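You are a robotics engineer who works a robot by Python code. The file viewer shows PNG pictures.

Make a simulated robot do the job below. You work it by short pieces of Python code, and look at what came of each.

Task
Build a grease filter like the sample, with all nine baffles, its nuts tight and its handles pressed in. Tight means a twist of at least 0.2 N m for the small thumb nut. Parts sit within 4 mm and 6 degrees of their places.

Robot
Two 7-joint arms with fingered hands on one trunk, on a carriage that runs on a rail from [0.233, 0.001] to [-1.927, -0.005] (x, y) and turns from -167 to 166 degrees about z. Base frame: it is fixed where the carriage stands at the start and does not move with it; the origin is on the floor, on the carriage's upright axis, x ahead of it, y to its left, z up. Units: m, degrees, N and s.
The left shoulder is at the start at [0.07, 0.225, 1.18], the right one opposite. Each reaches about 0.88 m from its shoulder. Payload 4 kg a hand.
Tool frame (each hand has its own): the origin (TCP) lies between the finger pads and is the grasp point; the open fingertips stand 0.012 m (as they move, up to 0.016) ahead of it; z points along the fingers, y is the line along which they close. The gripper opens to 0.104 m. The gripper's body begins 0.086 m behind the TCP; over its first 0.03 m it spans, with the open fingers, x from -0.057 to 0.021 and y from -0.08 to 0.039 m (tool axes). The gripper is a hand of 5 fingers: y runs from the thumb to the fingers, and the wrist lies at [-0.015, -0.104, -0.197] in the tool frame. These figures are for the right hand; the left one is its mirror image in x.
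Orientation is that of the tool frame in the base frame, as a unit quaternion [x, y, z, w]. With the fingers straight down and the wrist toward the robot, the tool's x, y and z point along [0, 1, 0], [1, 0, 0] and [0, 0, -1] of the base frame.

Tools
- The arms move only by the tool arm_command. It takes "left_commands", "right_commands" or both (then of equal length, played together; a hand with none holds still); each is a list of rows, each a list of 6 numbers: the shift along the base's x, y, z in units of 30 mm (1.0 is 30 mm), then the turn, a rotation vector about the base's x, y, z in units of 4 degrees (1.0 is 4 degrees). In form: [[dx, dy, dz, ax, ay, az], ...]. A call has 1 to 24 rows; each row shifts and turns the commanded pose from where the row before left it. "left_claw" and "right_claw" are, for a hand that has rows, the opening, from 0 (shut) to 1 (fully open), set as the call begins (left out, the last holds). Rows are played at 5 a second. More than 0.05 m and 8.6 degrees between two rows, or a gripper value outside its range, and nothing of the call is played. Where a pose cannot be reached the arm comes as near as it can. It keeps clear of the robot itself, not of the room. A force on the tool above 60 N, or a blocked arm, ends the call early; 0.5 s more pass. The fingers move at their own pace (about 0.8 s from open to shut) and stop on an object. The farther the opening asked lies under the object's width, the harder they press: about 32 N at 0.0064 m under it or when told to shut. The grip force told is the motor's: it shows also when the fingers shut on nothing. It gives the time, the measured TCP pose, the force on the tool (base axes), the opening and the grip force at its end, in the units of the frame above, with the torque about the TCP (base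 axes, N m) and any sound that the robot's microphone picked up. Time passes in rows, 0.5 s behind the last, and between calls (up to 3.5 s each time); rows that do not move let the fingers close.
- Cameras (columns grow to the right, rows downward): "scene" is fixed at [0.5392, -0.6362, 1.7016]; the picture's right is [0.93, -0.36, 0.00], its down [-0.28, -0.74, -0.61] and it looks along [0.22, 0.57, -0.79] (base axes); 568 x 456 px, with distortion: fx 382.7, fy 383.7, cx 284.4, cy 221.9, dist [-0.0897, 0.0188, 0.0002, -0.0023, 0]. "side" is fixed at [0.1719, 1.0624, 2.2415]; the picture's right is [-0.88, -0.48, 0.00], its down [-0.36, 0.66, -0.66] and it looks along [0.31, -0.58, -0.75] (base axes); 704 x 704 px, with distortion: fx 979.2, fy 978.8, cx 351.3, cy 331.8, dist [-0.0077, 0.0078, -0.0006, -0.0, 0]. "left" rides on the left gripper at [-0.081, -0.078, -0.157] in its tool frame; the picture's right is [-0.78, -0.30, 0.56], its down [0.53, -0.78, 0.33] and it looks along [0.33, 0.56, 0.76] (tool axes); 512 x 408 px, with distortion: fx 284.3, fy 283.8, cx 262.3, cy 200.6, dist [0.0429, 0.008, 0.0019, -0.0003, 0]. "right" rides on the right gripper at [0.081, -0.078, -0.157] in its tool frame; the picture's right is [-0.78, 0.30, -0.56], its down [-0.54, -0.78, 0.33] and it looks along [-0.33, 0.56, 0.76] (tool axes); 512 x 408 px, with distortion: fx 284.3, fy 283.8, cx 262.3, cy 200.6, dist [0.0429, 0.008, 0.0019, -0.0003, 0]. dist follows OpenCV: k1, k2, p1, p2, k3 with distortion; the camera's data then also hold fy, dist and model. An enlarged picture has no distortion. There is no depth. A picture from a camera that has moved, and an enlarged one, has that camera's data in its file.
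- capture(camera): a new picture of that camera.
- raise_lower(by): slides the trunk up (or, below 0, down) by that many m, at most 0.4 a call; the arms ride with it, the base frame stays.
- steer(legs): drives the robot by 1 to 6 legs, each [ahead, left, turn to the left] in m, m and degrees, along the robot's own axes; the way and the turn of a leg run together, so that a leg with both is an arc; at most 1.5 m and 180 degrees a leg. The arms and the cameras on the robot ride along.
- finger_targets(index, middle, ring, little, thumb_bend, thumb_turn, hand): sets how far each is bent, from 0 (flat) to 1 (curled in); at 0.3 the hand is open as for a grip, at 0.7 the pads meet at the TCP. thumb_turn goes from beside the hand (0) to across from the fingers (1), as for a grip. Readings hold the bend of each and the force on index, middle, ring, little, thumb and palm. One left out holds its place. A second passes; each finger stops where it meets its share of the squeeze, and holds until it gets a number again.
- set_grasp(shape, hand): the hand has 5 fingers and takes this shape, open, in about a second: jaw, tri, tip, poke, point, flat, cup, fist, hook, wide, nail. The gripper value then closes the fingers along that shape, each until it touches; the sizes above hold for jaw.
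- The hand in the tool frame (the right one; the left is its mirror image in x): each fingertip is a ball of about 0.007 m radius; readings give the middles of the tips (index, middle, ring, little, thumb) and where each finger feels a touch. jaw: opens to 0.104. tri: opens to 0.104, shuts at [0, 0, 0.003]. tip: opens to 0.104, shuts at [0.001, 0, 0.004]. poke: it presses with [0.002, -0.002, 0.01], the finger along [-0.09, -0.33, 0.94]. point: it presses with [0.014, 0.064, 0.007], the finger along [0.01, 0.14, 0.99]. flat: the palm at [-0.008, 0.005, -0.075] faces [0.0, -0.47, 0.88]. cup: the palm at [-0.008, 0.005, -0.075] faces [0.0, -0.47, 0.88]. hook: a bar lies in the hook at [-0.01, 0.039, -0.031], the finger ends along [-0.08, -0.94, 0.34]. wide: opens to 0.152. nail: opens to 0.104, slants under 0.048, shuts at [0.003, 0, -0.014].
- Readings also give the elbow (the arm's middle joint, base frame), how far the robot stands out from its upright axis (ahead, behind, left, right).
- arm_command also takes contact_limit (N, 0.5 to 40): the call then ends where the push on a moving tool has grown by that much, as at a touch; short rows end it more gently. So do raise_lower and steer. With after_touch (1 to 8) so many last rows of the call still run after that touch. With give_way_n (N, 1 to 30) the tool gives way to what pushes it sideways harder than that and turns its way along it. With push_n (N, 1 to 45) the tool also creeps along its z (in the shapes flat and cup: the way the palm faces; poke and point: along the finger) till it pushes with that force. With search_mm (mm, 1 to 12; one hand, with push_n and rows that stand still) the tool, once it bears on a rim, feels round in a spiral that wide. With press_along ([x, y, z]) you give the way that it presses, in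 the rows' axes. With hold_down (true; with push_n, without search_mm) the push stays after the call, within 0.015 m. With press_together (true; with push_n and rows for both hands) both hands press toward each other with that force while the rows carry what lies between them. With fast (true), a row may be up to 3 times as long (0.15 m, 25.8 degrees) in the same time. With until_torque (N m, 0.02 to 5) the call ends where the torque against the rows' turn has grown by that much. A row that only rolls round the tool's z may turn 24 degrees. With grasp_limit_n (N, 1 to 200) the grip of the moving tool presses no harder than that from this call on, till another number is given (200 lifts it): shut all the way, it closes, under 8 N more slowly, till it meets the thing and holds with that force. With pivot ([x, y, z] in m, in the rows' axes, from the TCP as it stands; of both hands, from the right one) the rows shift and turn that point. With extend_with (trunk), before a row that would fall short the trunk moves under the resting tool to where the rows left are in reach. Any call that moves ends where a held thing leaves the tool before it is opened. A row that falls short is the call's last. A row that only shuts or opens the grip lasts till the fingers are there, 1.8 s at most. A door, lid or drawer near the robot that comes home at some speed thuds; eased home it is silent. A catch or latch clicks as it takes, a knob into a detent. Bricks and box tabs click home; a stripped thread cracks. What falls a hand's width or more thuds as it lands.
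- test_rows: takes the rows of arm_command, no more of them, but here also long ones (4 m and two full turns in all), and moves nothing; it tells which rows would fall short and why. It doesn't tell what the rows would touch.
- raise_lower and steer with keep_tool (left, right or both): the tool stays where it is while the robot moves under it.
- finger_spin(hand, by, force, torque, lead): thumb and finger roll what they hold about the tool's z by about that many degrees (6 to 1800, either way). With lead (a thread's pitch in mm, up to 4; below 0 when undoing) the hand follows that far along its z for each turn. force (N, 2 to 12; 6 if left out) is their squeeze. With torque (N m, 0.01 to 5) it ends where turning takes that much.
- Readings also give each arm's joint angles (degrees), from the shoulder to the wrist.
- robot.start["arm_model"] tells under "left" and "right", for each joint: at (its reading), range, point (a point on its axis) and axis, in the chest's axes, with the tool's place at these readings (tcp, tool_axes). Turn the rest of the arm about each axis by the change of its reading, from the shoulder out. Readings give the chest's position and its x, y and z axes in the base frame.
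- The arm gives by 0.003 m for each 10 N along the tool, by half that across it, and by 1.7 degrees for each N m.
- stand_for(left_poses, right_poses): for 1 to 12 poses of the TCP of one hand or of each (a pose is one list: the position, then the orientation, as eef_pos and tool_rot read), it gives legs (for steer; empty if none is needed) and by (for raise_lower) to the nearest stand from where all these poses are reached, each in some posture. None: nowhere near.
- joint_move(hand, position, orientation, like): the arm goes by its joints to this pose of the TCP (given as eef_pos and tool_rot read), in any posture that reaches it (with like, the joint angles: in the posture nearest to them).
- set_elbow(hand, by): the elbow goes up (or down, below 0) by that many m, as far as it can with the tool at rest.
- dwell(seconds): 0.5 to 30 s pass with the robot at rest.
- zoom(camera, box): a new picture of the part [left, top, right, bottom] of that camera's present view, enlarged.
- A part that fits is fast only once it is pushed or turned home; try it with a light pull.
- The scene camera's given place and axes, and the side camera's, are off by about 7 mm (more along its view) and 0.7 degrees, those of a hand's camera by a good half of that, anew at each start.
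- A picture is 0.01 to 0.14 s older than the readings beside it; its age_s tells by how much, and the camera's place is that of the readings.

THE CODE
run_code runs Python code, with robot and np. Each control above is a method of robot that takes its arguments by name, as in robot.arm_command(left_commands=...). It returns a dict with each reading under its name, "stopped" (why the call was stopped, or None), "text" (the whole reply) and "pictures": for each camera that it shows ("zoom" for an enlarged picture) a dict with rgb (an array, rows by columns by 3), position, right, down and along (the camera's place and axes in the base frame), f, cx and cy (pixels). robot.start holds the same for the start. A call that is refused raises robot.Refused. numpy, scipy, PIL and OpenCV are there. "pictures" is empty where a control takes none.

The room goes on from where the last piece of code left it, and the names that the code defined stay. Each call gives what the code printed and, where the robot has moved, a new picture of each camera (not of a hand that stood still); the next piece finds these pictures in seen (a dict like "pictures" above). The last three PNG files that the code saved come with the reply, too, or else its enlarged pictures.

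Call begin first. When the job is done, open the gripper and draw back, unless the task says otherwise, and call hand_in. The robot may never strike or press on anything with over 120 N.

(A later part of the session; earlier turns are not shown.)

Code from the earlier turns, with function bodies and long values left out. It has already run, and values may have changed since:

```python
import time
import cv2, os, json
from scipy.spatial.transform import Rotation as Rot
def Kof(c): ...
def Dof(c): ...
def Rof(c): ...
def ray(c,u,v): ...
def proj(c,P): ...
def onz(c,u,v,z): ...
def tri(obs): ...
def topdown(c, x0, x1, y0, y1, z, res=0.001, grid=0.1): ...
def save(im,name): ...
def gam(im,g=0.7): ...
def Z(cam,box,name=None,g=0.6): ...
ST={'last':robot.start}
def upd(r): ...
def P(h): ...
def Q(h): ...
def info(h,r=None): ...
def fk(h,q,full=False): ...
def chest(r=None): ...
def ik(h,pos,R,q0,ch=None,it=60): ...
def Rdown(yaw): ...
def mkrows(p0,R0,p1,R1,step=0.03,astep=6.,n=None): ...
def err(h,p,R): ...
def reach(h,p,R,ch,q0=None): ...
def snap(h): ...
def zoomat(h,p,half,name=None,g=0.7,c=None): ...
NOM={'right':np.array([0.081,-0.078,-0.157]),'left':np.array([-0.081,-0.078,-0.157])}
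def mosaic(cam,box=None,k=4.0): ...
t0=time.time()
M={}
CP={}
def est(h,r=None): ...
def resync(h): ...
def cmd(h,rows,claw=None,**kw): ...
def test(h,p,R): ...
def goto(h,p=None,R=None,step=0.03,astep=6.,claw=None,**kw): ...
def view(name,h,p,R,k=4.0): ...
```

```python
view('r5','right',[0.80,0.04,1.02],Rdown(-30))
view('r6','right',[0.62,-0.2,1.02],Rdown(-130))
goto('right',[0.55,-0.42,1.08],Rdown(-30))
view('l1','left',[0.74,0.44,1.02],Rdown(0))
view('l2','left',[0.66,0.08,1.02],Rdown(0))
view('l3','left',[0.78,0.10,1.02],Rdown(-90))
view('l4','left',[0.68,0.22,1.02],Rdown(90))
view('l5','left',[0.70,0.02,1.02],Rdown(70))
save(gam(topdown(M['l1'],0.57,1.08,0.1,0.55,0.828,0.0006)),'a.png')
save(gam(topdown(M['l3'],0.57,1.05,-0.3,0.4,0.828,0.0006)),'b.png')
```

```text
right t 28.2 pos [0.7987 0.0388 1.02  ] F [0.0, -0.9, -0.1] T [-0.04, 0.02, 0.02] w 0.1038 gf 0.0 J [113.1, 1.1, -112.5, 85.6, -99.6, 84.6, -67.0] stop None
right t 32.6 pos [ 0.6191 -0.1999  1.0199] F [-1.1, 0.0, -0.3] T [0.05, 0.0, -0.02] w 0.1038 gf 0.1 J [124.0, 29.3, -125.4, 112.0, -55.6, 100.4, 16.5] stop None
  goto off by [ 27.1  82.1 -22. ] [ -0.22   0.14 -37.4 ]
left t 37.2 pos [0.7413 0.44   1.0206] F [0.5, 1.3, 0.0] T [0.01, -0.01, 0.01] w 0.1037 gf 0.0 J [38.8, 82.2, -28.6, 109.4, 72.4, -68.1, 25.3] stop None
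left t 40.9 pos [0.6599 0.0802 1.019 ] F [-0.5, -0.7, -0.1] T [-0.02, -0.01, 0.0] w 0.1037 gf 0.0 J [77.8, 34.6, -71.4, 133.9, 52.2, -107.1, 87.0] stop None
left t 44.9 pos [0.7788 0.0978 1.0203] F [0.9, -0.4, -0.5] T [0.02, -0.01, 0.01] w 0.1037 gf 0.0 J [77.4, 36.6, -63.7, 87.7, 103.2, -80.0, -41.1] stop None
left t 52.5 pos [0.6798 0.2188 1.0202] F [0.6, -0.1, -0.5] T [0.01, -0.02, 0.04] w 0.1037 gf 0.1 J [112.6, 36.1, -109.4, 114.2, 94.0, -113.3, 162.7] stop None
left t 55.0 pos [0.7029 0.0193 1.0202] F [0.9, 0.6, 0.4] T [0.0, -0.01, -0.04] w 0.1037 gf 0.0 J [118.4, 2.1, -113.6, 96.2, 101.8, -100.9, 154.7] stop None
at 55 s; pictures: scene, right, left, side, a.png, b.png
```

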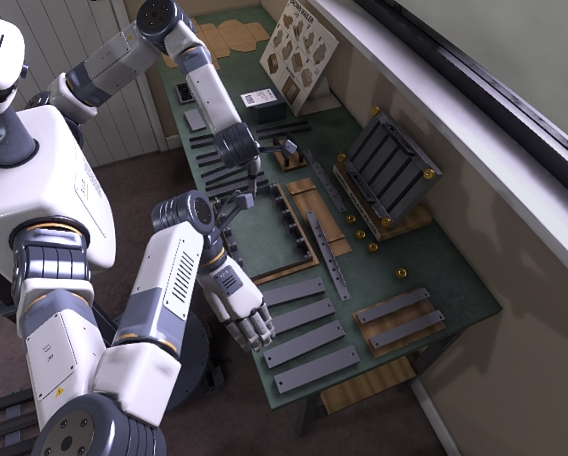

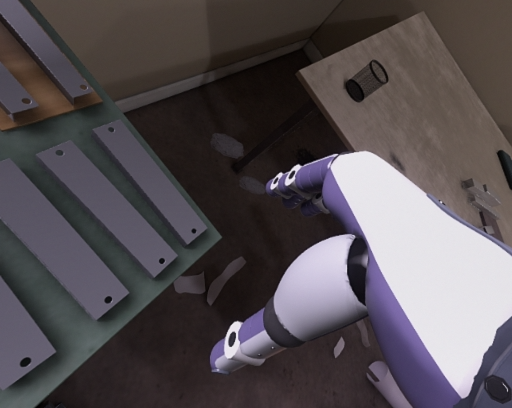

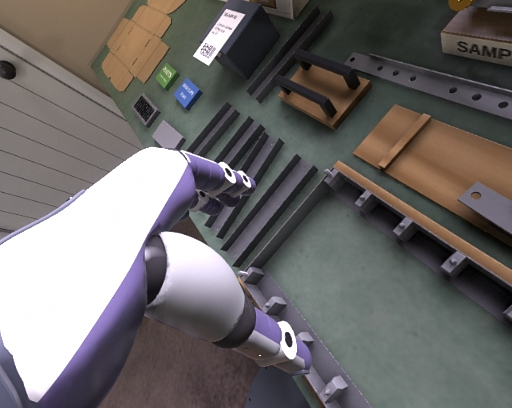

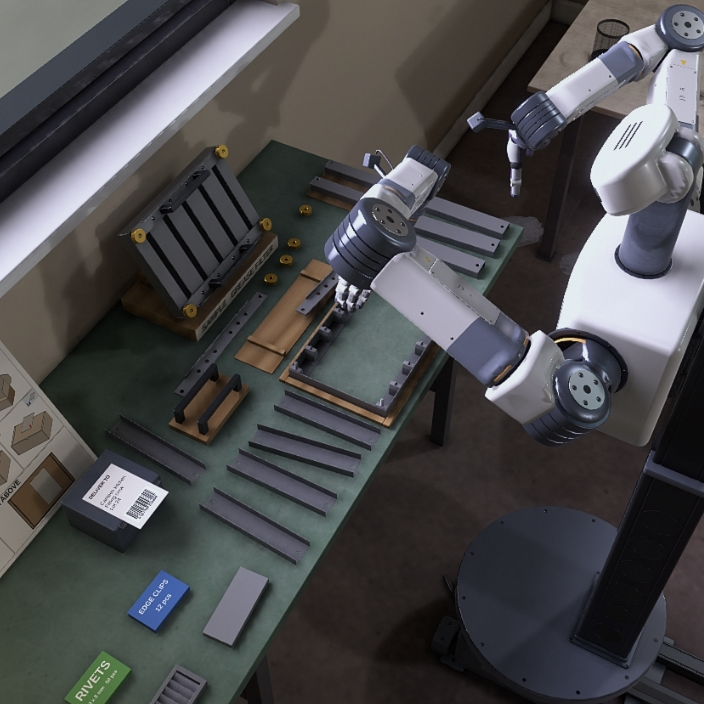

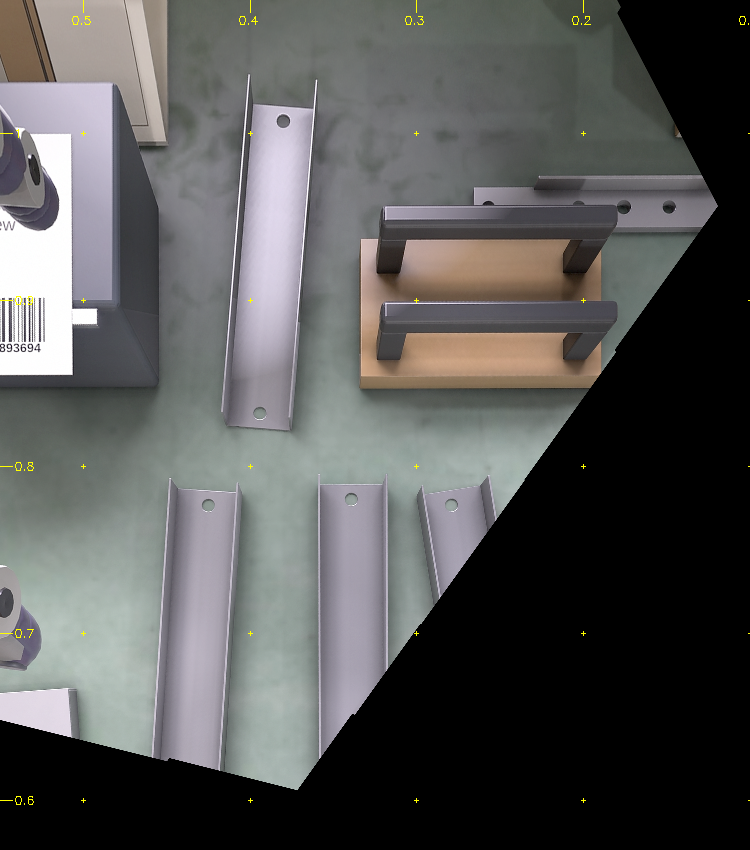

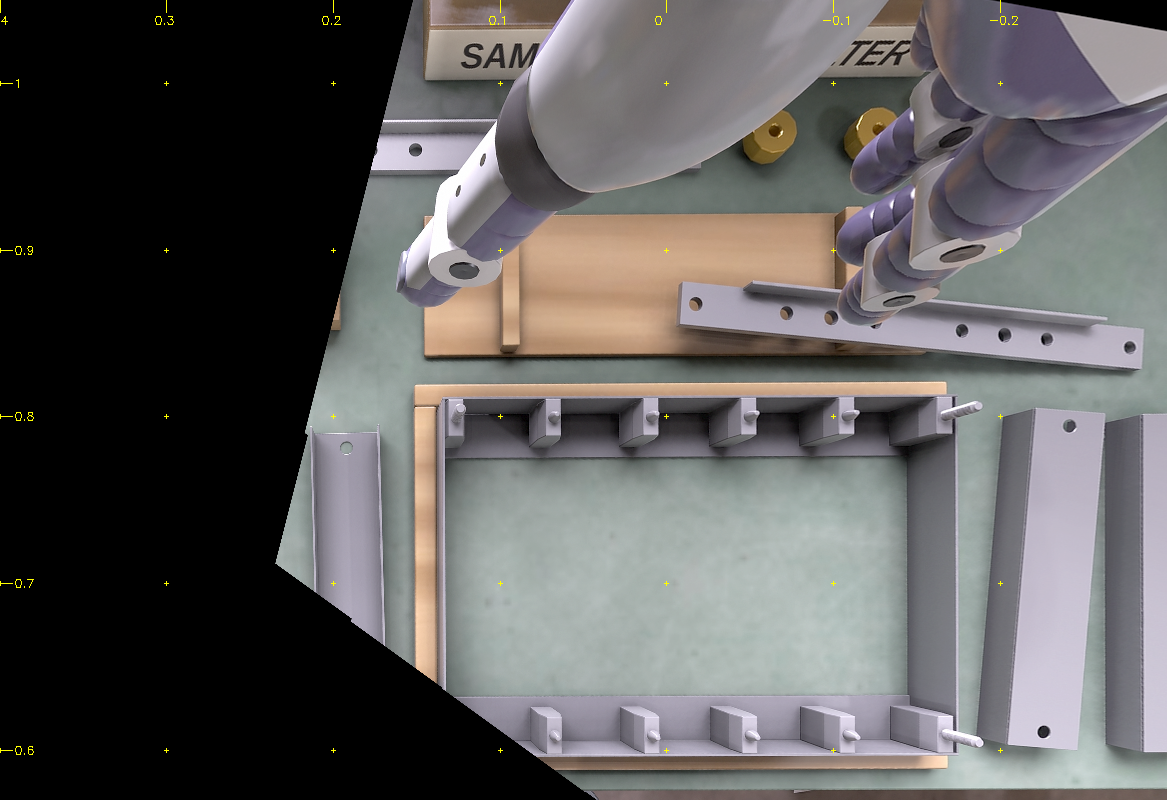

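```python
info('right'); print(CP['right'][0],Q('right').as_quat())
r=cmd('right',[[0]*6]); info('right'); resync('right')
def yawof(R): 
    y=R.as_matrix()[:,1]; return np.degrees(np.arctan2(y[1],y[0]))
print(yawof(Q('right')))
for p,y in [([0.62,-0.55,1.08],-45),([0.65,-0.6,1.05],-30),([0.6,-0.62,1.0],-60)]:
    print(test('right',p,Rdown(y))['text'][:150])
for p,y in [([0.62,0.5,1.06],30),([0.6,0.62,1.05],30),([0.5,0.65,1.05],45)]:
    print(test('left',p,Rdown(y))['text'][:150])
```

```text
right t 55.0 pos [ 0.5769 -0.3372  1.058 ] F [-0.4, 0.1, -0.1] T [0.0, -0.01, -0.01] w 0.1038 gf 0.1 J [144.0, 67.8, -128.6, 143.4, -95.6, 109.6, -48.2] stop None
[ 0.55 -0.42  1.08] [ 0.9808  0.195  -0.003   0.002 ]
right t 55.3 pos [ 0.577  -0.3375  1.0579] F [0.2, 0.5, -0.3] T [0.0, -0.02, -0.01] w 0.1038 gf 0.0 J [144.0, 67.8, -128.6, 143.4, -95.6, 109.6, -48.2] stop None
-67.51442307657283
every row is in reach
right fingertips at the last pose, as now bent (base frame): [[0.665, -0.586, 1.076], [0.654, -0.599, 1.075], [0.642, -0.611, 1.
every row is in reach
right fingertips at the last pose, as now bent (base frame): [[0.703, -0.624, 1.046], [0.696, -0.639, 1.045], [0.687, -0.654, 1.
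every row is in reach
right fingertips at the last pose, as now bent (base frame): [[0.634, -0.666, 0.997], [0.62, -0.676, 0.996], [0.605, -0.684, 1.0
every row is in reach
left fingertips at the last pose, as now bent (base frame): [[0.674, 0.523, 1.057], [0.666, 0.538, 1.056], [0.658, 0.553, 1.06],
every row is in reach
left fingertips at the last pose, as now bent (base frame): [[0.655, 0.643, 1.047], [0.647, 0.658, 1.046], [0.639, 0.673, 1.05],
every row is in reach
left fingertips at the last pose, as now bent (base frame): [[0.546, 0.686, 1.047], [0.534, 0.699, 1.046], [0.523, 0.711, 1.05],
at 55 s; pictures: scene, side
```

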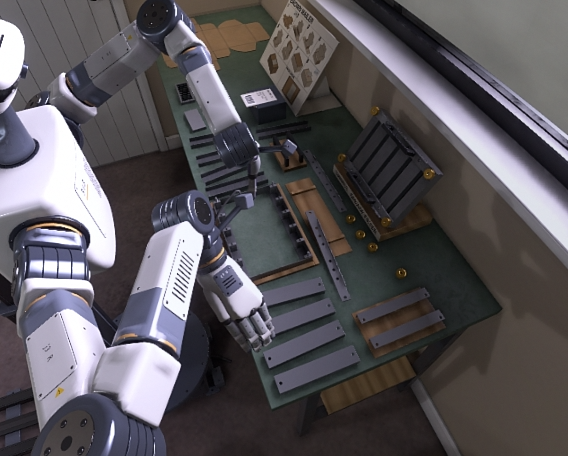

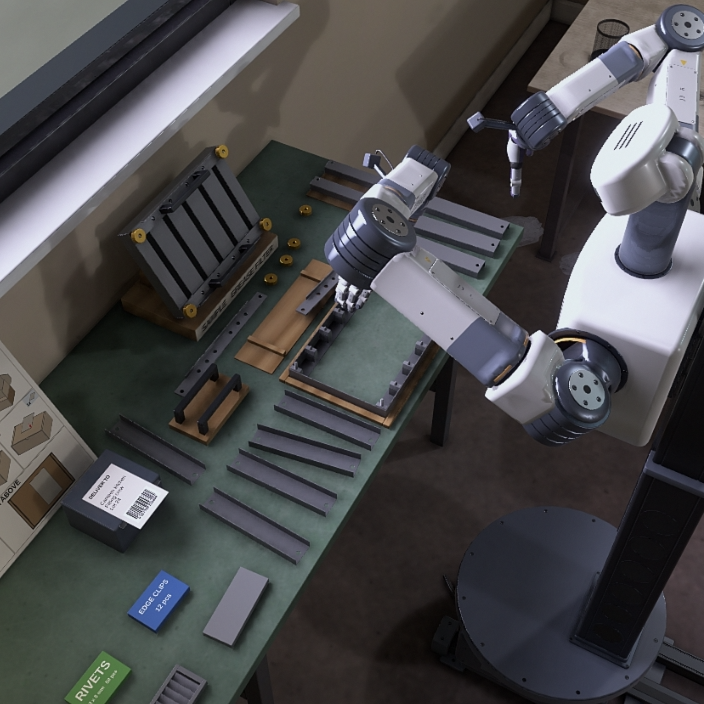

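```python
class Fail(Exception): pass
def goto(h,p=None,R=None,step=0.03,astep=6.,claw=None,check=True,tol=4,**kw):
    R=R if R is not None else CP[h][1]; p=CP[h][0].copy() if p is None else np.array(p,float)
    rows=mkrows(CP[h][0],CP[h][1],p,R,step,astep)
    if check:
        t=robot.test_rows(**{h+'_commands':rows if len(rows)<=24 else mkrows(CP[h][0],CP[h][1],p,R,n=24)})
        if 'every row is in reach' not in t['text']: raise Fail(t['text'][:400])
    for i in range(0,len(rows),24):
        r=cmd(h,rows[i:i+24],claw,**kw)
        if r['stopped']:
            print('STOPPED',r['stopped'])
            if 'contact_limit' not in kw: raise Fail(r['text'])
            break
    if not r['stopped']:
        e,a=err(h,p,R)
        if np.linalg.norm(e)>tol or np.linalg.norm(a)>2.5:
            print('  goto off by',e.round(1),a.round(2))
            if np.linalg.norm(e)>2*tol or np.linalg.norm(a)>4: resync(h); raise Fail(r['text'])
    return r
goto('right',[0.62,-0.55,1.08],Rdown(-45)); goto('right',[0.52,-0.72,1.0],Rdown(-45)); info('right')
goto('left',[0.68,0.3,1.08],Rdown(30)); goto('left',[0.45,0.68,1.05],Rdown(45)); info('left')
M['side']=mosaic('side',[100,140,540,580],5.0)
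M['scene']=mosaic('scene',[180,100,460,400],5.0)
import pickle
pickle.dump(M,open('M.pkl','wb'))
```

```text
right t 59.6 pos [ 0.5203 -0.7191  1.0018] F [0.2, -0.8, -0.4] T [-0.05, 0.01, 0.01] w 0.1038 gf 0.1 J [139.1, 122.6, -106.6, 99.5, -123.7, 83.8, -162.5] stop None
  goto off by [ 2.7 -3.1 -0.1] [-0.1   0.06  0.25]
left t 65.7 pos [0.4509 0.6782 1.0511] F [-0.8, -0.7, 0.0] T [0.02, 0.03, -0.02] w 0.1037 gf 0.1 J [133.2, 129.3, -90.4, 112.3, 61.1, -95.4, 17.0] stop None
at 66 s; pictures: scene, right, left, side, 346_zoom.png, 347_zoom.png, 348_zoom.png
```

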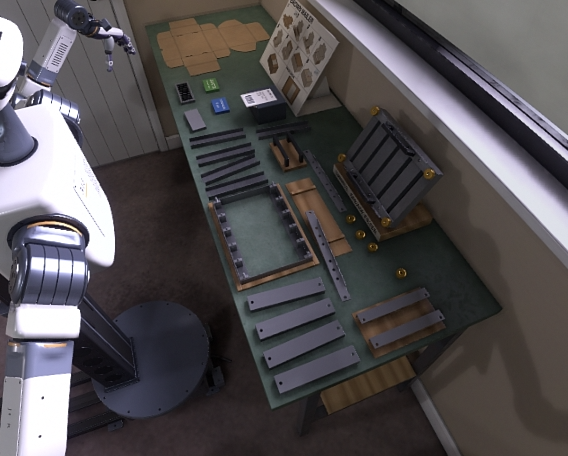

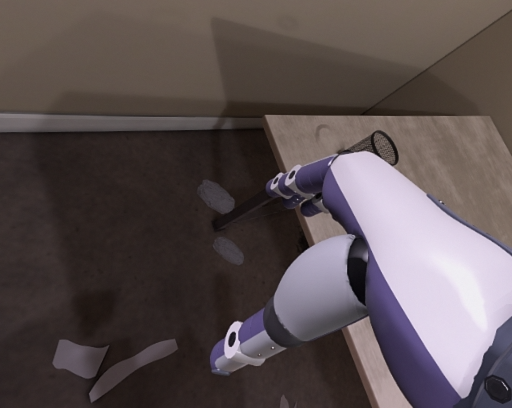

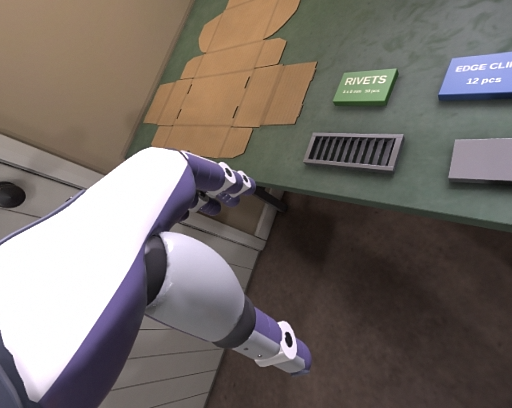

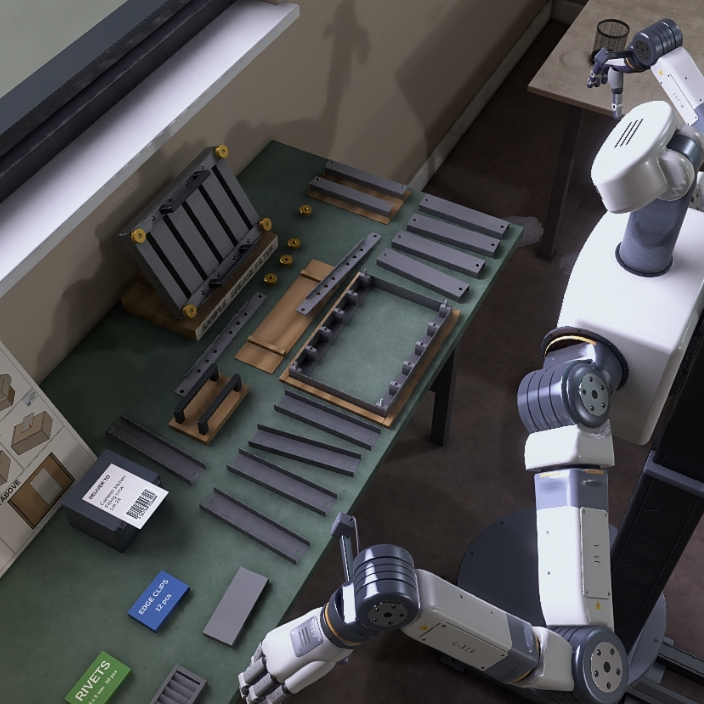

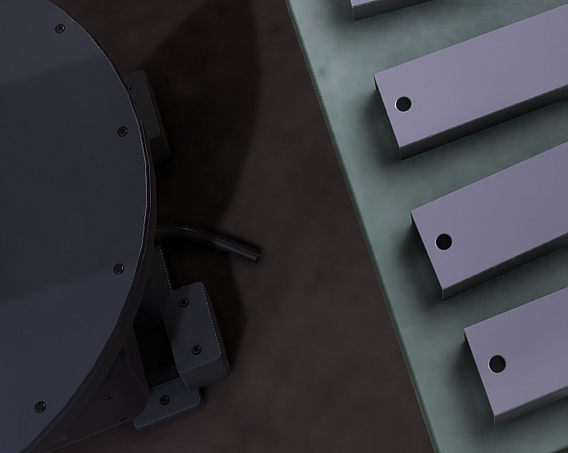

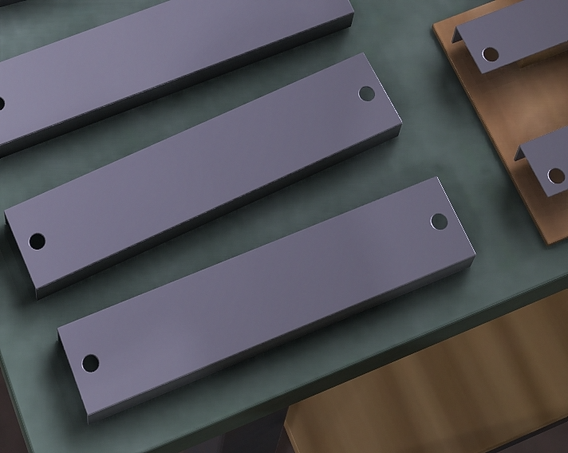

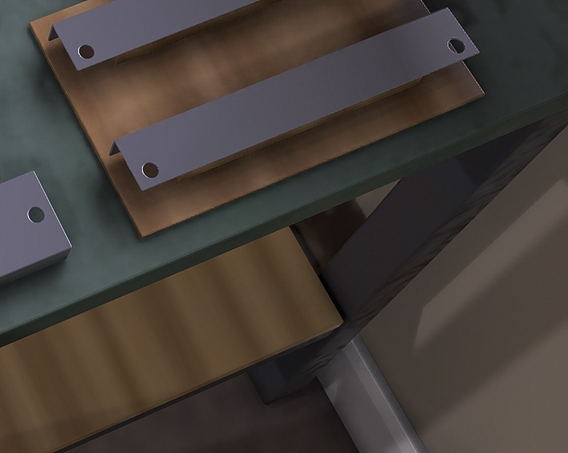

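```python
from scipy.optimize import least_squares
from scipy import ndimage as ndi
def lift(c,x,y,z0,z): 
    o=np.array(c['position']);d=np.array([x,y,z0])-o; return o+d*(z-o[2])/d[2]
LM={}
def add(n,v,x1,y1,res,u,w,z,r=0.004): LM[n]=dict(p=lift(M[v],x1-w*res,y1-u*res,0.828,z),r=r)
for i,(u,w) in enumerate([(219,195),(272,195),(379,194),(432,194),(486,193),(593,193)]): add('A%d'%(i+2),'r0',1.05,0.28,0.0005,u,w,0.831)
for i,(u,w) in enumerate([(581,365),(692,379),(747,386),(802,392),(908,405),(961,412),(1013,418),(1115,430)]): add('B%d'%i,'r0',1.05,0.28,0.0005,u,w,0.846-0.002*i)
for n,(u,w) in dict(L0f=(616,606),L1f=(442,605),L1n=(497,951),L2f=(321,598),L2n=(322,948),L3f=(149,605),L4f=(240,143),L4n=(211,494)).items(): add(n,'l0',1.08,0.5,0.0005,u,w,0.829)
for n,(u,w) in dict(U0f=(246,579),U1f=(373,583),U2f=(499,592),U3f=(641,582),U2n=(518,953),U3n=(641,944)).items(): add(n,'r1',1.08,-0.1,0.0005,u,w,0.848)
for n,(u,w) in dict(U0n=(997,877),U1n=(1156,882)).items(): add(n,'r0',1.05,0.28,0.0005,u,w,0.848)
for n,(u,w) in dict(E0f=(512,71),E0n=(514,448),E1f=(651,70),E1n=(652,448)).items(): add(n,'r1',1.08,-0.1,0.0005,u,w,0.853)
LM['L0n']=dict(p=np.array([0.602,0.188,0.829]),r=0.004); LM['L3n']=dict(p=np.array([0.603,0.436,0.829]),r=0.004)
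def patch(c,p,half,res): return topdown(c,p[0]-half,p[0]+half,p[1]-half,p[1]+half,p[2],res,0)
def findcircle(c,p,r,search,res=0.0002):
    half=round((r+search+0.002)/res)*res; im=patch(c,p,half,res)
    if (im.max(2)==0).mean()>0.02: return None
    g=np.sqrt(im.astype(np.float32)+4); g=ndi.gaussian_filter(g,(1.0,1.0,0))
    gr=np.gradient(g,axis=0);gc=np.gradient(g,axis=1); n=im.shape[0]; s=int(search/res); m=(n-1)/2
    ii,jj=np.meshgrid(np.arange(-s,s+1),np.arange(-s,s+1),indexing='ij'); sc=np.zeros(ii.shape)
    for a in np.linspace(0,2*np.pi,48,endpoint=False):
        ca,sa=np.cos(a),np.sin(a); rad=np.linalg.norm(gr*ca+gc*sa,axis=2); tan=np.linalg.norm(-gr*sa+gc*ca,axis=2)
        G=np.sqrt(np.maximum(rad-tan,0))
        sc+=ndi.map_coordinates(G,[m+ii+r/res*ca,m+jj+r/res*sa],order=1)
    sc/=48; i,j=np.unravel_index(sc.argmax(),sc.shape)
    if min(i,j)<1 or max(i,j)>2*s-1: return None
    di=0.5*(sc[i-1,j]-sc[i+1,j])/(sc[i-1,j]-2*sc[i,j]+sc[i+1,j]); dj=0.5*(sc[i,j-1]-sc[i,j+1])/(sc[i,j-1]-2*sc[i,j]+sc[i,j+1])
    q=np.array([p[0]-(i-s+di)*res,p[1]-(j-s+dj)*res,p[2]]); return q,sc.max(),sc.max()/np.median(sc)
for n,v in [('A4','r0'),('L2f','l0'),('U1f','r1'),('E0n','r1'),('B2','r0'),('B1','r0')]:
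    print(n,[(r,round(findcircle(M[v],LM[n]['p'],r/1000,0.002)[1],2)) for r in (3.4,3.6,3.8,4.0,4.2,4.4)])
OBS={}
for v in M:
    s=''
    for n,l in LM.items():
        uv=proj(M[v],l['p'])[0];H,W=M[v]['rgb'].shape[:2]
        if not(0<uv[0]<W and 0<uv[1]<H): continue
        o=findcircle(M[v],l['p'],l['r'],0.012 if v in('side','scene') else 0.009,0.0003)
        if o and o[1]>0.45 and o[2]>2.5: OBS[v,n]=proj(M[v],o[0])[0]; s+=' %s(%.0f,%.0f|%.1f)'%(n,*((o[0]-l['p'])[:2]*1000),o[1])
    print(v,s)
```

```text
A4 [(3.4, np.float64(1.27)), (3.6, np.float64(1.76)), (3.8, np.float64(2.04)), (4.0, np.float64(1.88)), (4.2, np.float64(1.42)), (4.4, np.float64(1.06))]
L2f [(3.4, np.float64(0.8)), (3.6, np.float64(0.95)), (3.8, np.float64(1.15)), (4.0, np.float64(1.03)), (4.2, np.float64(0.97)), (4.4, np.float64(0.72))]
U1f [(3.4, np.float64(0.95)), (3.6, np.float64(1.22)), (3.8, np.float64(1.2)), (4.0, np.float64(0.9)), (4.2, np.float64(0.71)), (4.4, np.float64(0.56))]
E0n [(3.4, np.float64(1.4)), (3.6, np.float64(1.54)), (3.8, np.float64(1.62)), (4.0, np.float64(1.53)), (4.2, np.float64(1.15)), (4.4, np.float64(0.91))]
B2 [(3.4, np.float64(0.69)), (3.6, np.float64(0.75)), (3.8, np.float64(0.89)), (4.0, np.float64(1.13)), (4.2, np.float64(1.21)), (4.4, np.float64(1.03))]
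B1 [(3.4, np.float64(0.8)), (3.6, np.float64(0.94)), (3.8, np.float64(1.07)), (4.0, np.float64(1.07)), (4.2, np.float64(0.91)), (4.4, np.float64(0.73))]
r0  A2(-0,-0|1.9) A3(-0,-0|2.0) A4(-0,-0|2.0) A5(-0,-0|2.1) A6(-1,-0|2.0) A7(-0,-0|1.9) B0(-0,-0|1.5) B1(-0,-0|1.1) B2(-0,-0|1.2) B3(-0,-0|1.4) B4(-0,-0|1.4) B5(-0,-0|1.6) B6(-0,-0|1.3) B7(-0,-0|1.3) U0n(0,-0|1.3)
l0  A2(4,8|1.9) A3(4,7|2.0) A4(4,7|1.8) A5(3,6|1.4) A6(3,6|1.5) L0f(-1,-0|0.9) L1f(-0,-0|0.9) L1n(0,-0|0.9) L2f(0,-0|1.0) L2n(-0,-0|1.0) L3f(0,-0|1.1) L4f(-0,0|1.7) L4n(0,-0|1.1)
r1  B5(-0,-4|1.6) B6(-0,-4|1.8) B7(-0,-5|1.6) U1f(0,-0|1.0) U2f(0,-0|1.0) U3f(0,0|1.0) E0f(-0,-0|1.8) E0n(0,0|1.6) E1f(-0,-0|1.5) E1n(1,0|1.2)
r2  U2f(5,-0|1.0) E0f(2,-1|1.4) E0n(3,-0|1.1) E1f(2,-1|1.1) E1n(3,-0|1.0)
r3  B4(2,1|1.6) B5(3,1|1.7) B6(2,1|1.5) B7(4,0|1.4) U0f(6,8|1.1) U1f(6,7|1.1) U2f(6,7|1.0) U3f(5,6|1.1) U2n(4,6|1.1) E0f(2,4|1.0) E0n(3,4|1.0) E1f(2,3|1.0) E1n(4,3|0.8)
r4  B2(-0,5|1.5) B3(-1,5|1.5) B4(0,5|1.4) B5(1,5|1.6) B6(0,5|1.3) B7(1,6|1.2) U3f(7,-3|0.5) U3n(-5,-5|0.6) U0n(3,4|1.2) U1n(3,4|1.3) E0n(1,8|0.9) E1n(1,7|1.3)
r5  A2(2,5|1.4) A3(2,5|1.3) A4(2,5|1.3) A5(2,5|1.3) A6(2,5|1.3) A7(2,5|1.4) B0(-1,3|1.4) B1(0,3|1.3) B2(0,3|1.5) B3(-0,3|1.4) B4(1,3|1.3) B5(1,3|0.7)
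r6  U2n(4,8|1.2) U3n(4,8|1.2) U0n(7,-1|1.2) U1n(7,-1|1.2)
l1  A2(4,8|1.2) L1f(-0,1|0.9) L2f(-1,0|1.0) L3f(-0,-0|1.1) L4f(-1,0|1.8) L4n(-1,0|1.0)
l2  A2(5,8|1.9) A3(5,8|2.0) A4(5,7|2.0) A5(5,6|2.0) A6(4,6|2.1) A7(4,5|2.1) B0(3,5|1.6) B1(3,4|1.2) B2(3,3|1.1) B3(2,3|1.5) B4(2,2|1.5) L0f(-0,-1|1.0) L1n(-1,-2|1.0) L0n(-7,6|0.5)
l3  A3(8,8|1.9) B0(6,3|1.5) B1(7,3|1.3) B2(7,2|1.5) B3(7,2|0.6) B4(7,2|1.4) B5(7,2|1.5) B6(7,1|1.2) B7(8,2|1.2) L0f(5,0|0.9) U3f(7,7|1.2) U0n(6,3|1.5) U1n(6,1|1.4) E0n(8,2|0.8) E1n(9,1|1.1)
l4  L0f(1,-6|0.8) L1f(1,-6|0.9) L1n(1,-6|0.8) L2f(1,-6|1.0) L2n(1,-6|0.8) L3f(1,-6|1.0) L4n(0,-6|0.9) L0n(1,-6|0.8) L3n(-7,3|0.6)
l5  A2(4,3|1.4) A3(4,2|1.4) A4(4,1|1.5) A5(4,1|1.5) B0(0,1|1.3) L0f(1,-7|0.9) L1f(1,-7|0.8) L1n(1,-7|0.9) L2f(1,-7|0.5) L2n(5,-1|0.5) L3f(5,-6|0.5) L4n(-4,1|0.5) L0n(1,-8|0.8)
side  B0(11,-3|1.4) L0f(10,-4|0.8) L1f(10,-4|0.8) L1n(10,-4|0.9) L2f(10,-4|0.9) L2n(9,-4|0.9) L3f(9,-4|0.9) L4f(9,-3|0.9) L4n(9,-4|0.9) U2n(7,5|1.4) U3n(7,3|1.4) U0n(10,-1|1.5) U1n(10,-3|1.5) L0n(10,-4|0.9) L3n(9,-3|0.9)
scene  A2(9,2|1.2) A3(9,1|1.2) A4(9,-0|1.2) A5(9,-1|1.2) A6(9,-1|1.2) A7(9,-2|1.2) B0(5,2|1.3) B1(6,-1|1.4) B2(6,-1|1.3) B3(6,-1|1.6) B4(6,-3|1.6) B5(6,-3|1.6) B6(6,-3|1.7) B7(7,-6|1.7) L0f(5,-9|0.8) L1f(5,-9|0.7) L1n(5,-10|0.8) L2f(4,-8|0.6) L2n(4,-9|0.6) U0f(7,-0|1.2) U1f(7,-2|1.2) U2f(7,-3|1.1) U3f(6,-5|1.1) U2n(2,-4|1.6) U3n(2,-6|1.5) U0n(5,-11|1.5) E0f(8,-2|1.1) E0n(7,-2|1.3) E1f(8,-2|1.2) E1n(7,-3|1.2) L0n(5,-11|0.9)
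at 66 s; pictures: none, as the robot has not moved
```

```python
def orth(A): U,_,V=np.linalg.svd(A); return U@V
MNT={}
for h in ('left','right'):
    ts=[];Rs=[]
    for v,m in M.items():
        if m['cam']==h:
            Rt=Rot.from_quat(m['read'][h+'_tool_rot']).as_matrix(); ts.append(Rt.T@(m['position']-np.array(m['read'][h+'_eef_pos']))); Rs.append(Rof(m)@Rt)
    MNT[h]=(np.mean(ts,0),orth(np.mean(Rs,0))); print(h,MNT[h],np.std(ts,0))
RR=MNT['right'][1]; RL=MNT['left'][1]; Mx=np.diag([-1,1,1.]); RL2=np.diag([-1,1,1.])@RL@Mx
RRn=orth(RR+RL2); MNT={'right':(NOM['right'],RRn),'left':(NOM['left'],np.diag([-1,1,1.])@RRn@Mx)}
def toolpose(m):
    h=m['cam'];t,Rm=MNT[h]
    Ra=Rot.from_quat(m['read'][h+'_tool_rot']).as_matrix(); Rb=orth(Rof(m)).T@Rm
    R=orth(Ra+Rb); p=(np.array(m['read'][h+'_eef_pos'])+m['position']-R@t)/2
    return p,R
def basepose(m):
    if m['cam'] in MNT:
        p,R=toolpose(m);t,Rm=MNT[m['cam']]; return p+R@t,Rm@R.T
    return np.array(m['position']),orth(Rof(m))
CAL={k:np.zeros(6) for k in ('left','right','side','scene')}
def applyd(pos,R,d): return pos+R.T@d[3:],Rot.from_rotvec(d[:3]).as_matrix()@R
def corr(m,extra=None):
    pos,R=applyd(*basepose(m),CAL[m['cam']]+(extra if extra is not None else 0))
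    c=dict(m); c.update(position=pos,right=R[0],down=R[1],along=R[2]); return c
VD={v:np.zeros(6) for v in M}
def BA():
    names=[n for n in LM if sum((v,n) in OBS for v in M)>=2]; hv=[v for v in M if M[v]['cam'] in MNT]; cams=list(CAL)
    BP={v:basepose(M[v]) for v in M}
    ob=[(v,n) for v,n in OBS if n in names]
    x0=np.r_[np.concatenate([CAL[c] for c in cams]),np.concatenate([VD[v] for v in hv]),np.concatenate([LM[n]['p'] for n in names])]
    idx={v:[i for i,(a,b) in enumerate(ob) if a==v] for v in M}; li=np.array([names.index(n) for v,n in ob]); UV=np.array([OBS[k] for k in ob])
    def f(x,raw=False):
        C=x[:24].reshape(4,6);V=x[24:24+6*len(hv)].reshape(-1,6);L=x[24+6*len(hv):].reshape(-1,3); e=np.zeros((len(ob),2))
        for v,m in M.items():
            if not idx[v]: continue
            pos,R=applyd(*BP[v],C[cams.index(m['cam'])]+(V[hv.index(v)] if v in hv else 0))
            q=(L[li[idx[v]]]-pos)@R.T
            e[idx[v]]=(q[:,:2]/q[:,2:]-(UV[idx[v]]-[m['cx'],m['cy']])/m['f'])*q[:,2:]*1000
        if raw: return e
        en=np.linalg.norm(e,axis=1,keepdims=True)/0.15; w=np.sqrt(np.log1p((en/2)**2)*4/np.maximum(en**2,1e-12))
        return np.r_[(e/0.15*w).ravel(),(C/np.r_[[0.012]*3,[0.007]*3]).ravel(),(V/np.r_[[0.0007]*3,[0.0004]*3]).ravel()]
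    s=least_squares(f,x0,x_scale=0.001); x=s.x
    for i,c in enumerate(cams): CAL[c]=x[6*i:6*i+6]
    for i,v in enumerate(hv): VD[v]=x[24+6*i:30+6*i]
    for i,n in enumerate(names): LM[n]['p']=x[24+6*len(hv):].reshape(-1,3)[i]
    e=np.linalg.norm(f(x,True),axis=1); print('n',len(e),'median',np.median(e),'bad',[(ob[i],round(e[i],1)) for i in np.where(e>0.6)[0]])
    return s
def redetect(search):
    OBS.clear()
    for v in M:
        c=corr(M[v],VD[v])
        for n,l in LM.items():
            uv=proj(c,l['p'])[0];H,W=c['rgb'].shape[:2]
            if not(0<uv[0]<W and 0<uv[1]<H): continue
            o=findcircle(c,l['p'],l['r'],search,0.0002)
            if o and o[1]>0.65: OBS[v,n]=proj(c,o[0])[0]
for l in LM.values(): l['r']=0.00385
BA(); redetect(0.004); BA(); redetect(0.002); s=BA()
for c in CAL: print(c,np.degrees(CAL[c][:3]),CAL[c][3:]*1000)
for v in VD: print(v,np.degrees(VD[v][:3]).round(2),(VD[v][3:]*1000).round(1))
for n,l in LM.items(): print(n,l['p'],sum((v,n) in OBS for v in M))
print(np.sqrt(np.diag(np.linalg.inv(s.jac.T@s.jac)))[[0,1,2,3,4,5,6,7,8,9,10,11,-3,-2,-1]]*1000)
```

```text
left (array([-0.0809, -0.0778, -0.158 ]), array([[-0.7757, -0.2969,  0.5569],
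       [ 0.5354, -0.7767,  0.3318],
       [ 0.334 ,  0.5555,  0.7615]])) [0.001  0.0009 0.0006]
right (array([ 0.0823, -0.0778, -0.1575]), array([[-0.775 ,  0.2972, -0.5578],
       [-0.5363, -0.7762,  0.3316],
       [-0.3344,  0.5561,  0.7609]])) [0.001  0.001  0.0012]
n 187 median 0.054566141375797954 bad [(('r4', 'U3f'), np.float64(11.3)), (('r4', 'U3n'), np.float64(9.5)), (('l2', 'L0n'), np.float64(10.5)), (('l4', 'L3n'), np.float64(2.0)), (('l5', 'L2n'), np.float64(7.1)), (('l5', 'L3f'), np.float64(4.6)), (('l5', 'L4n'), np.float64(6.9)), (('scene', 'L2f'), np.float64(1.1)), (('scene', 'L2n'), np.float64(0.9))]
n 215 median 0.05122412837453203 bad [(('r3', 'B5'), np.float64(0.7))]
n 215 median 0.04768039990964854 bad [(('r3', 'B5'), np.float64(0.7)), (('side', 'E0f'), np.float64(0.7))]
left [ 0.174  -0.1814 -0.0007] [ 2.7365 -2.3021  4.9784]
right [0.2087 0.3534 0.0226] [ 0.575  -3.6639  1.6713]
side [ 0.1478 -0.0698  0.0453] [ 4.253   3.5019 -7.172 ]
scene [ 0.364   0.255  -0.1954] [ 1.101  -5.4624  1.6751]
r0 [-0.02 -0.01  0.03] [ 0.2  0.2 -0.3]
l0 [0.02 0.   0.09] [ 0.2 -0.2  0. ]
r1 [-0.01 -0.01  0.01] [0.2 0.1 0.2]
r2 [-0.    0.02  0.  ] [-0.3 -0.1 -0.1]
r3 [0.03 0.   0.  ] [-0.2  0.1 -0.2]
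r4 [ 0.01  0.02 -0.01] [-0.1 -0.1 -0.1]
r5 [-0.    0.01 -0.02] [-0.  -0.2  0.3]
r6 [ 0.   -0.02 -0.02] [ 0.2 -0.1  0.2]
l1 [ 0.04 -0.02 -0.01] [0.4 0.4 0.1]
l2 [ 0.01 -0.02 -0.  ] [-0.1 -0.2  0.2]
l3 [-0.01  0.02 -0.05] [-0.2  0.1 -0. ]
l4 [-0.05 -0.01  0.01] [-0.  -0.6 -0.3]
l5 [-0.01  0.02 -0.03] [-0.3  0.4 -0. ]
side [0. 0. 0.] [0. 0. 0.]
scene [0. 0. 0.] [0. 0. 0.]
A2 [0.9564 0.1745 0.8234] 8
A3 [0.9567 0.1477 0.8233] 9
A4 [0.9568 0.0938 0.8233] 7
A5 [0.957  0.0667 0.8232] 7
A6 [0.957  0.0398 0.8233] 7
A7 [ 0.9573 -0.0141  0.8232] 5
B0 [ 0.8542 -0.0081  0.8441] 7
B1 [ 0.8508 -0.0618  0.84  ] 7
B2 [ 0.8491 -0.0888  0.8379] 7
B3 [ 0.8474 -0.1155  0.836 ] 6
B4 [ 0.8439 -0.1692  0.832 ] 8
B5 [ 0.8424 -0.1963  0.8296] 9
B6 [ 0.8406 -0.223   0.828 ] 6
B7 [ 0.8372 -0.2767  0.8239] 8
L0f [0.7794 0.1893 0.8204] 6
L1f [0.7799 0.2768 0.8204] 6
L1n [0.6062 0.2488 0.8204] 6
L2f [0.7833 0.3372 0.8204] 4
L2n [0.6075 0.3367 0.8204] 3
L3f [0.7795 0.4235 0.8204] 4
L4f [1.0104 0.3784 0.8205] 3
L4n [0.8351 0.3925 0.8204] 4
U0f [ 0.7873 -0.2254  0.837 ] 7
U1f [ 0.7854 -0.2874  0.837 ] 6
U2f [ 0.7813 -0.3485  0.8368] 7
U3f [ 0.7858 -0.4173  0.8369] 7
U2n [ 0.6055 -0.3581  0.8371] 7
U3n [ 0.6099 -0.4179  0.8371] 4
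U0n [ 0.612  -0.211   0.8371] 6
U1n [ 0.6095 -0.288   0.837 ] 6
E0f [ 1.0204 -0.3548  0.8467] 5
E0n [ 0.8447 -0.3554  0.8466] 7
E1f [ 1.0206 -0.4198  0.8467] 5
E1n [ 0.8449 -0.4204  0.8464] 7
L0n [0.6036 0.1848 0.8205] 4
L3n [0.6015 0.4382 0.8282] 1
[0.6629 0.5937 0.6636 1.9686 1.206  2.6746 0.6954 0.686  0.6524 1.9736 1.1979 2.6751 0.2479 0.2559 3.5334]
at 66 s; pictures: none, as the robot has not moved
```

```python
def RV(x,y,z): return Rot.from_rotvec(np.radians([x,y,z]))
def view(name,h,p,R,k=4.0):
    try: goto(h,p,R)
    except Fail as e: print(name,'skip',str(e)[:200]); return
    cmd(h,[[0]*6]*2)
    M[name]=mosaic(h,[0,0,340,408] if h=='right' else [172,0,512,408],k); VD[name]=np.zeros(6); info(h)
goto('right',[0.68,-0.5,1.05],Rdown(-30))
view('r7','right',[0.80,-0.42,1.0],RV(30,0,0)*Rdown(0))
view('r8','right',[0.80,-0.25,1.0],RV(0,-25,0)*Rdown(0))
view('r9','right',[0.85,-0.15,1.02],RV(-20,0,0)*RV(0,15,0)*Rdown(-20))
goto('right',[0.75,-0.45,1.05],Rdown(-20))
goto('left',[0.65,0.45,1.06],Rdown(10))
view('l6','left',[0.80,0.32,1.0],RV(-30,0,0)*Rdown(0))
view('l7','left',[0.78,0.15,1.02],RV(0,-25,0)*Rdown(0))
view('l8','left',[0.78,0.28,1.02],RV(0,20,0)*RV(15,0,0)*Rdown(0))
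goto('left',[0.72,0.35,1.05],Rdown(0))
del LM['L3n']
redetect(0.005); BA(); redetect(0.002); s=BA()
for c in CAL: print(c,np.degrees(CAL[c][:3]),CAL[c][3:]*1000)
for v in VD: print(v,np.degrees(VD[v][:3]).round(2),(VD[v][3:]*1000).round(1),sum(a==v for a,b in OBS))
for n,l in LM.items(): print(n,l['p'],sum((v,n) in OBS for v in M))
print(np.sqrt(np.diag(np.linalg.inv(s.jac.T@s.jac)))[[0,1,2,3,4,5,6,7,8,9,10,11,-3,-2,-1]]*1000)
save(gam(cv2.resize(M['r8']['rgb'],None,fx=0.6,fy=0.6,interpolation=cv2.INTER_AREA)),'a.png')
```

```text
right t 71.3 pos [ 0.799  -0.4188  0.9982] F [0.3, -0.7, -0.2] T [-0.02, -0.04, 0.03] w 0.1038 gf 0.0 J [88.8, 78.9, -91.3, 86.8, -64.7, 47.1, -172.5] stop None
right t 73.7 pos [ 0.8004 -0.2483  1.0003] F [0.1, -0.3, 0.2] T [0.01, 0.0, 0.01] w 0.1038 gf 0.0 J [84.2, 66.6, -91.8, 125.7, -155.8, 60.8, -101.5] stop None
right t 76.4 pos [ 0.8498 -0.1497  1.0198] F [-0.4, 0.0, -0.7] T [-0.04, 0.0, -0.03] w 0.1038 gf 0.0 J [95.8, 19.2, -92.6, 77.8, -119.3, 104.9, -111.7] stop None
left t 84.4 pos [0.8026 0.3176 0.9998] F [0.0, -0.2, -0.3] T [0.02, 0.03, 0.02] w 0.1037 gf 0.0 J [111.3, 72.9, -119.6, 100.0, 105.4, -34.8, 29.2] stop None
left t 87.0 pos [0.7815 0.1487 1.0207] F [0.0, -0.5, 0.5] T [0.01, -0.01, 0.01] w 0.1037 gf 0.1 J [108.2, 46.2, -117.2, 129.4, 25.8, -73.1, 102.6] stop None
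  goto off by [ 1.6 -3.8 -0.6] [ 0.19  0.21 -0.  ]
left t 89.6 pos [0.7816 0.2762 1.0194] F [0.2, 0.1, -0.3] T [-0.02, -0.03, -0.02] w 0.1037 gf 0.0 J [118.4, 45.3, -119.7, 98.5, 86.5, -76.6, 43.6] stop None
n 279 median 0.05546964950156175 bad [(('r3', 'B5'), np.float64(0.7))]
n 279 median 0.055297244051347776 bad [(('r3', 'B5'), np.float64(0.7))]
left [ 0.1383 -0.1911 -0.0262] [ 2.1537 -2.4234  4.3262]
right [ 0.2346  0.3126 -0.0169] [ 1.1133 -4.1173  0.7313]
side [ 0.1237 -0.0999  0.023 ] [ 3.4043  3.5269 -7.8674]
scene [ 0.3745  0.2133 -0.2114] [ 0.3063 -6.1617  0.9645]
r0 [-0.02 -0.    0.05] [ 0.1  0.3 -0.2] 17
l0 [ 0.02 -0.    0.1 ] [ 0.3 -0.4  0. ] 13
r1 [-0.   -0.    0.04] [0.2 0.4 0. ] 12
r2 [0.01 0.03 0.02] [-0.3  0.2 -0.2] 7
r3 [0.02 0.01 0.02] [-0.1  0.2 -0.3] 13
r4 [-0.01  0.02 -0.01] [-0.1 -0.1 -0. ] 17
r5 [-0.01  0.01 -0.  ] [-0.  -0.1  0.5] 12
r6 [-0.   -0.03 -0.02] [ 0.3 -0.2  0.2] 4
l1 [ 0.04 -0.03  0.  ] [0.5 0.2 0.1] 7
l2 [ 0.01 -0.02  0.01] [-0.  -0.2  0.1] 14
l3 [-0.02  0.03 -0.05] [-0.2 -0.  -0.1] 18
l4 [-0.04 -0.02  0.01] [ 0.1 -0.5 -0.4] 8
l5 [-0.    0.01 -0.02] [-0.2  0.4 -0.1] 10
side [0. 0. 0.] [0. 0. 0.] 35
scene [0. 0. 0.] [0. 0. 0.] 28
r7 [-0.01  0.   -0.03] [ 0.  -0.5  0.1] 13
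r8 [ 0.06 -0.02 -0.05] [-0.3  0.2  0. ] 10
r9 [-0.03 -0.01 -0.03] [ 0.1 -0.5 -0.3] 14
l6 [ 0.01 -0.02 -0.  ] [ 0.2  0.2 -0.1] 10
l7 [-0.01  0.01 -0.04] [-0.3 -0.  -0.1] 8
l8 [ 0.    0.04 -0.02] [-0.4  0.2  0.4] 9
A2 [0.9565 0.1742 0.8244] 11
A3 [0.9567 0.1475 0.8243] 12
A4 [0.9568 0.0935 0.8243] 9
A5 [0.9571 0.0664 0.8243] 9
A6 [0.957  0.0395 0.8243] 9
A7 [ 0.9572 -0.0144  0.8244] 8
B0 [ 0.8541 -0.0083  0.8452] 8
B1 [ 0.8507 -0.0621  0.8411] 8
B2 [ 0.849  -0.089   0.8389] 9
B3 [ 0.8472 -0.1158  0.8371] 9
B4 [ 0.8438 -0.1694  0.8331] 11
B5 [ 0.8421 -0.1965  0.8308] 12
B6 [ 0.8404 -0.2232  0.8291] 9
B7 [ 0.837  -0.2769  0.825 ] 11
L0f [0.7795 0.1891 0.8213] 9
L1f [0.78   0.2766 0.8214] 8
L1n [0.6064 0.2488 0.8213] 6
L2f [0.7835 0.3371 0.8213] 5
L2n [0.6077 0.3366 0.8213] 4
L3f [0.7798 0.4233 0.8213] 6
L4f [1.0106 0.3781 0.8214] 4
L4n [0.8353 0.3922 0.8212] 6
U0f [ 0.7871 -0.2256  0.8382] 10
U1f [ 0.7852 -0.2875  0.8381] 9
U2f [ 0.781  -0.3486  0.8381] 9
U3f [ 0.7855 -0.4174  0.8382] 8
U2n [ 0.6052 -0.3581  0.8383] 7
U3n [ 0.6095 -0.4179  0.8384] 4
U0n [ 0.6118 -0.2111  0.8382] 6
U1n [ 0.6092 -0.2881  0.8382] 6
E0f [ 1.0199 -0.355   0.8481] 8
E0n [ 0.8444 -0.3555  0.8478] 9
E1f [ 1.0203 -0.42    0.8479] 6
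E1n [ 0.8446 -0.4205  0.8477] 10
L0n [0.6037 0.1847 0.8214] 4
[0.5729 0.5124 0.5563 0.3403 0.2902 0.3891 0.5659 0.5589 0.5488 0.3618 0.2844 0.3751 0.2303 0.2402 0.4703]
at 91 s; pictures: scene, right, left, side, a.png
```

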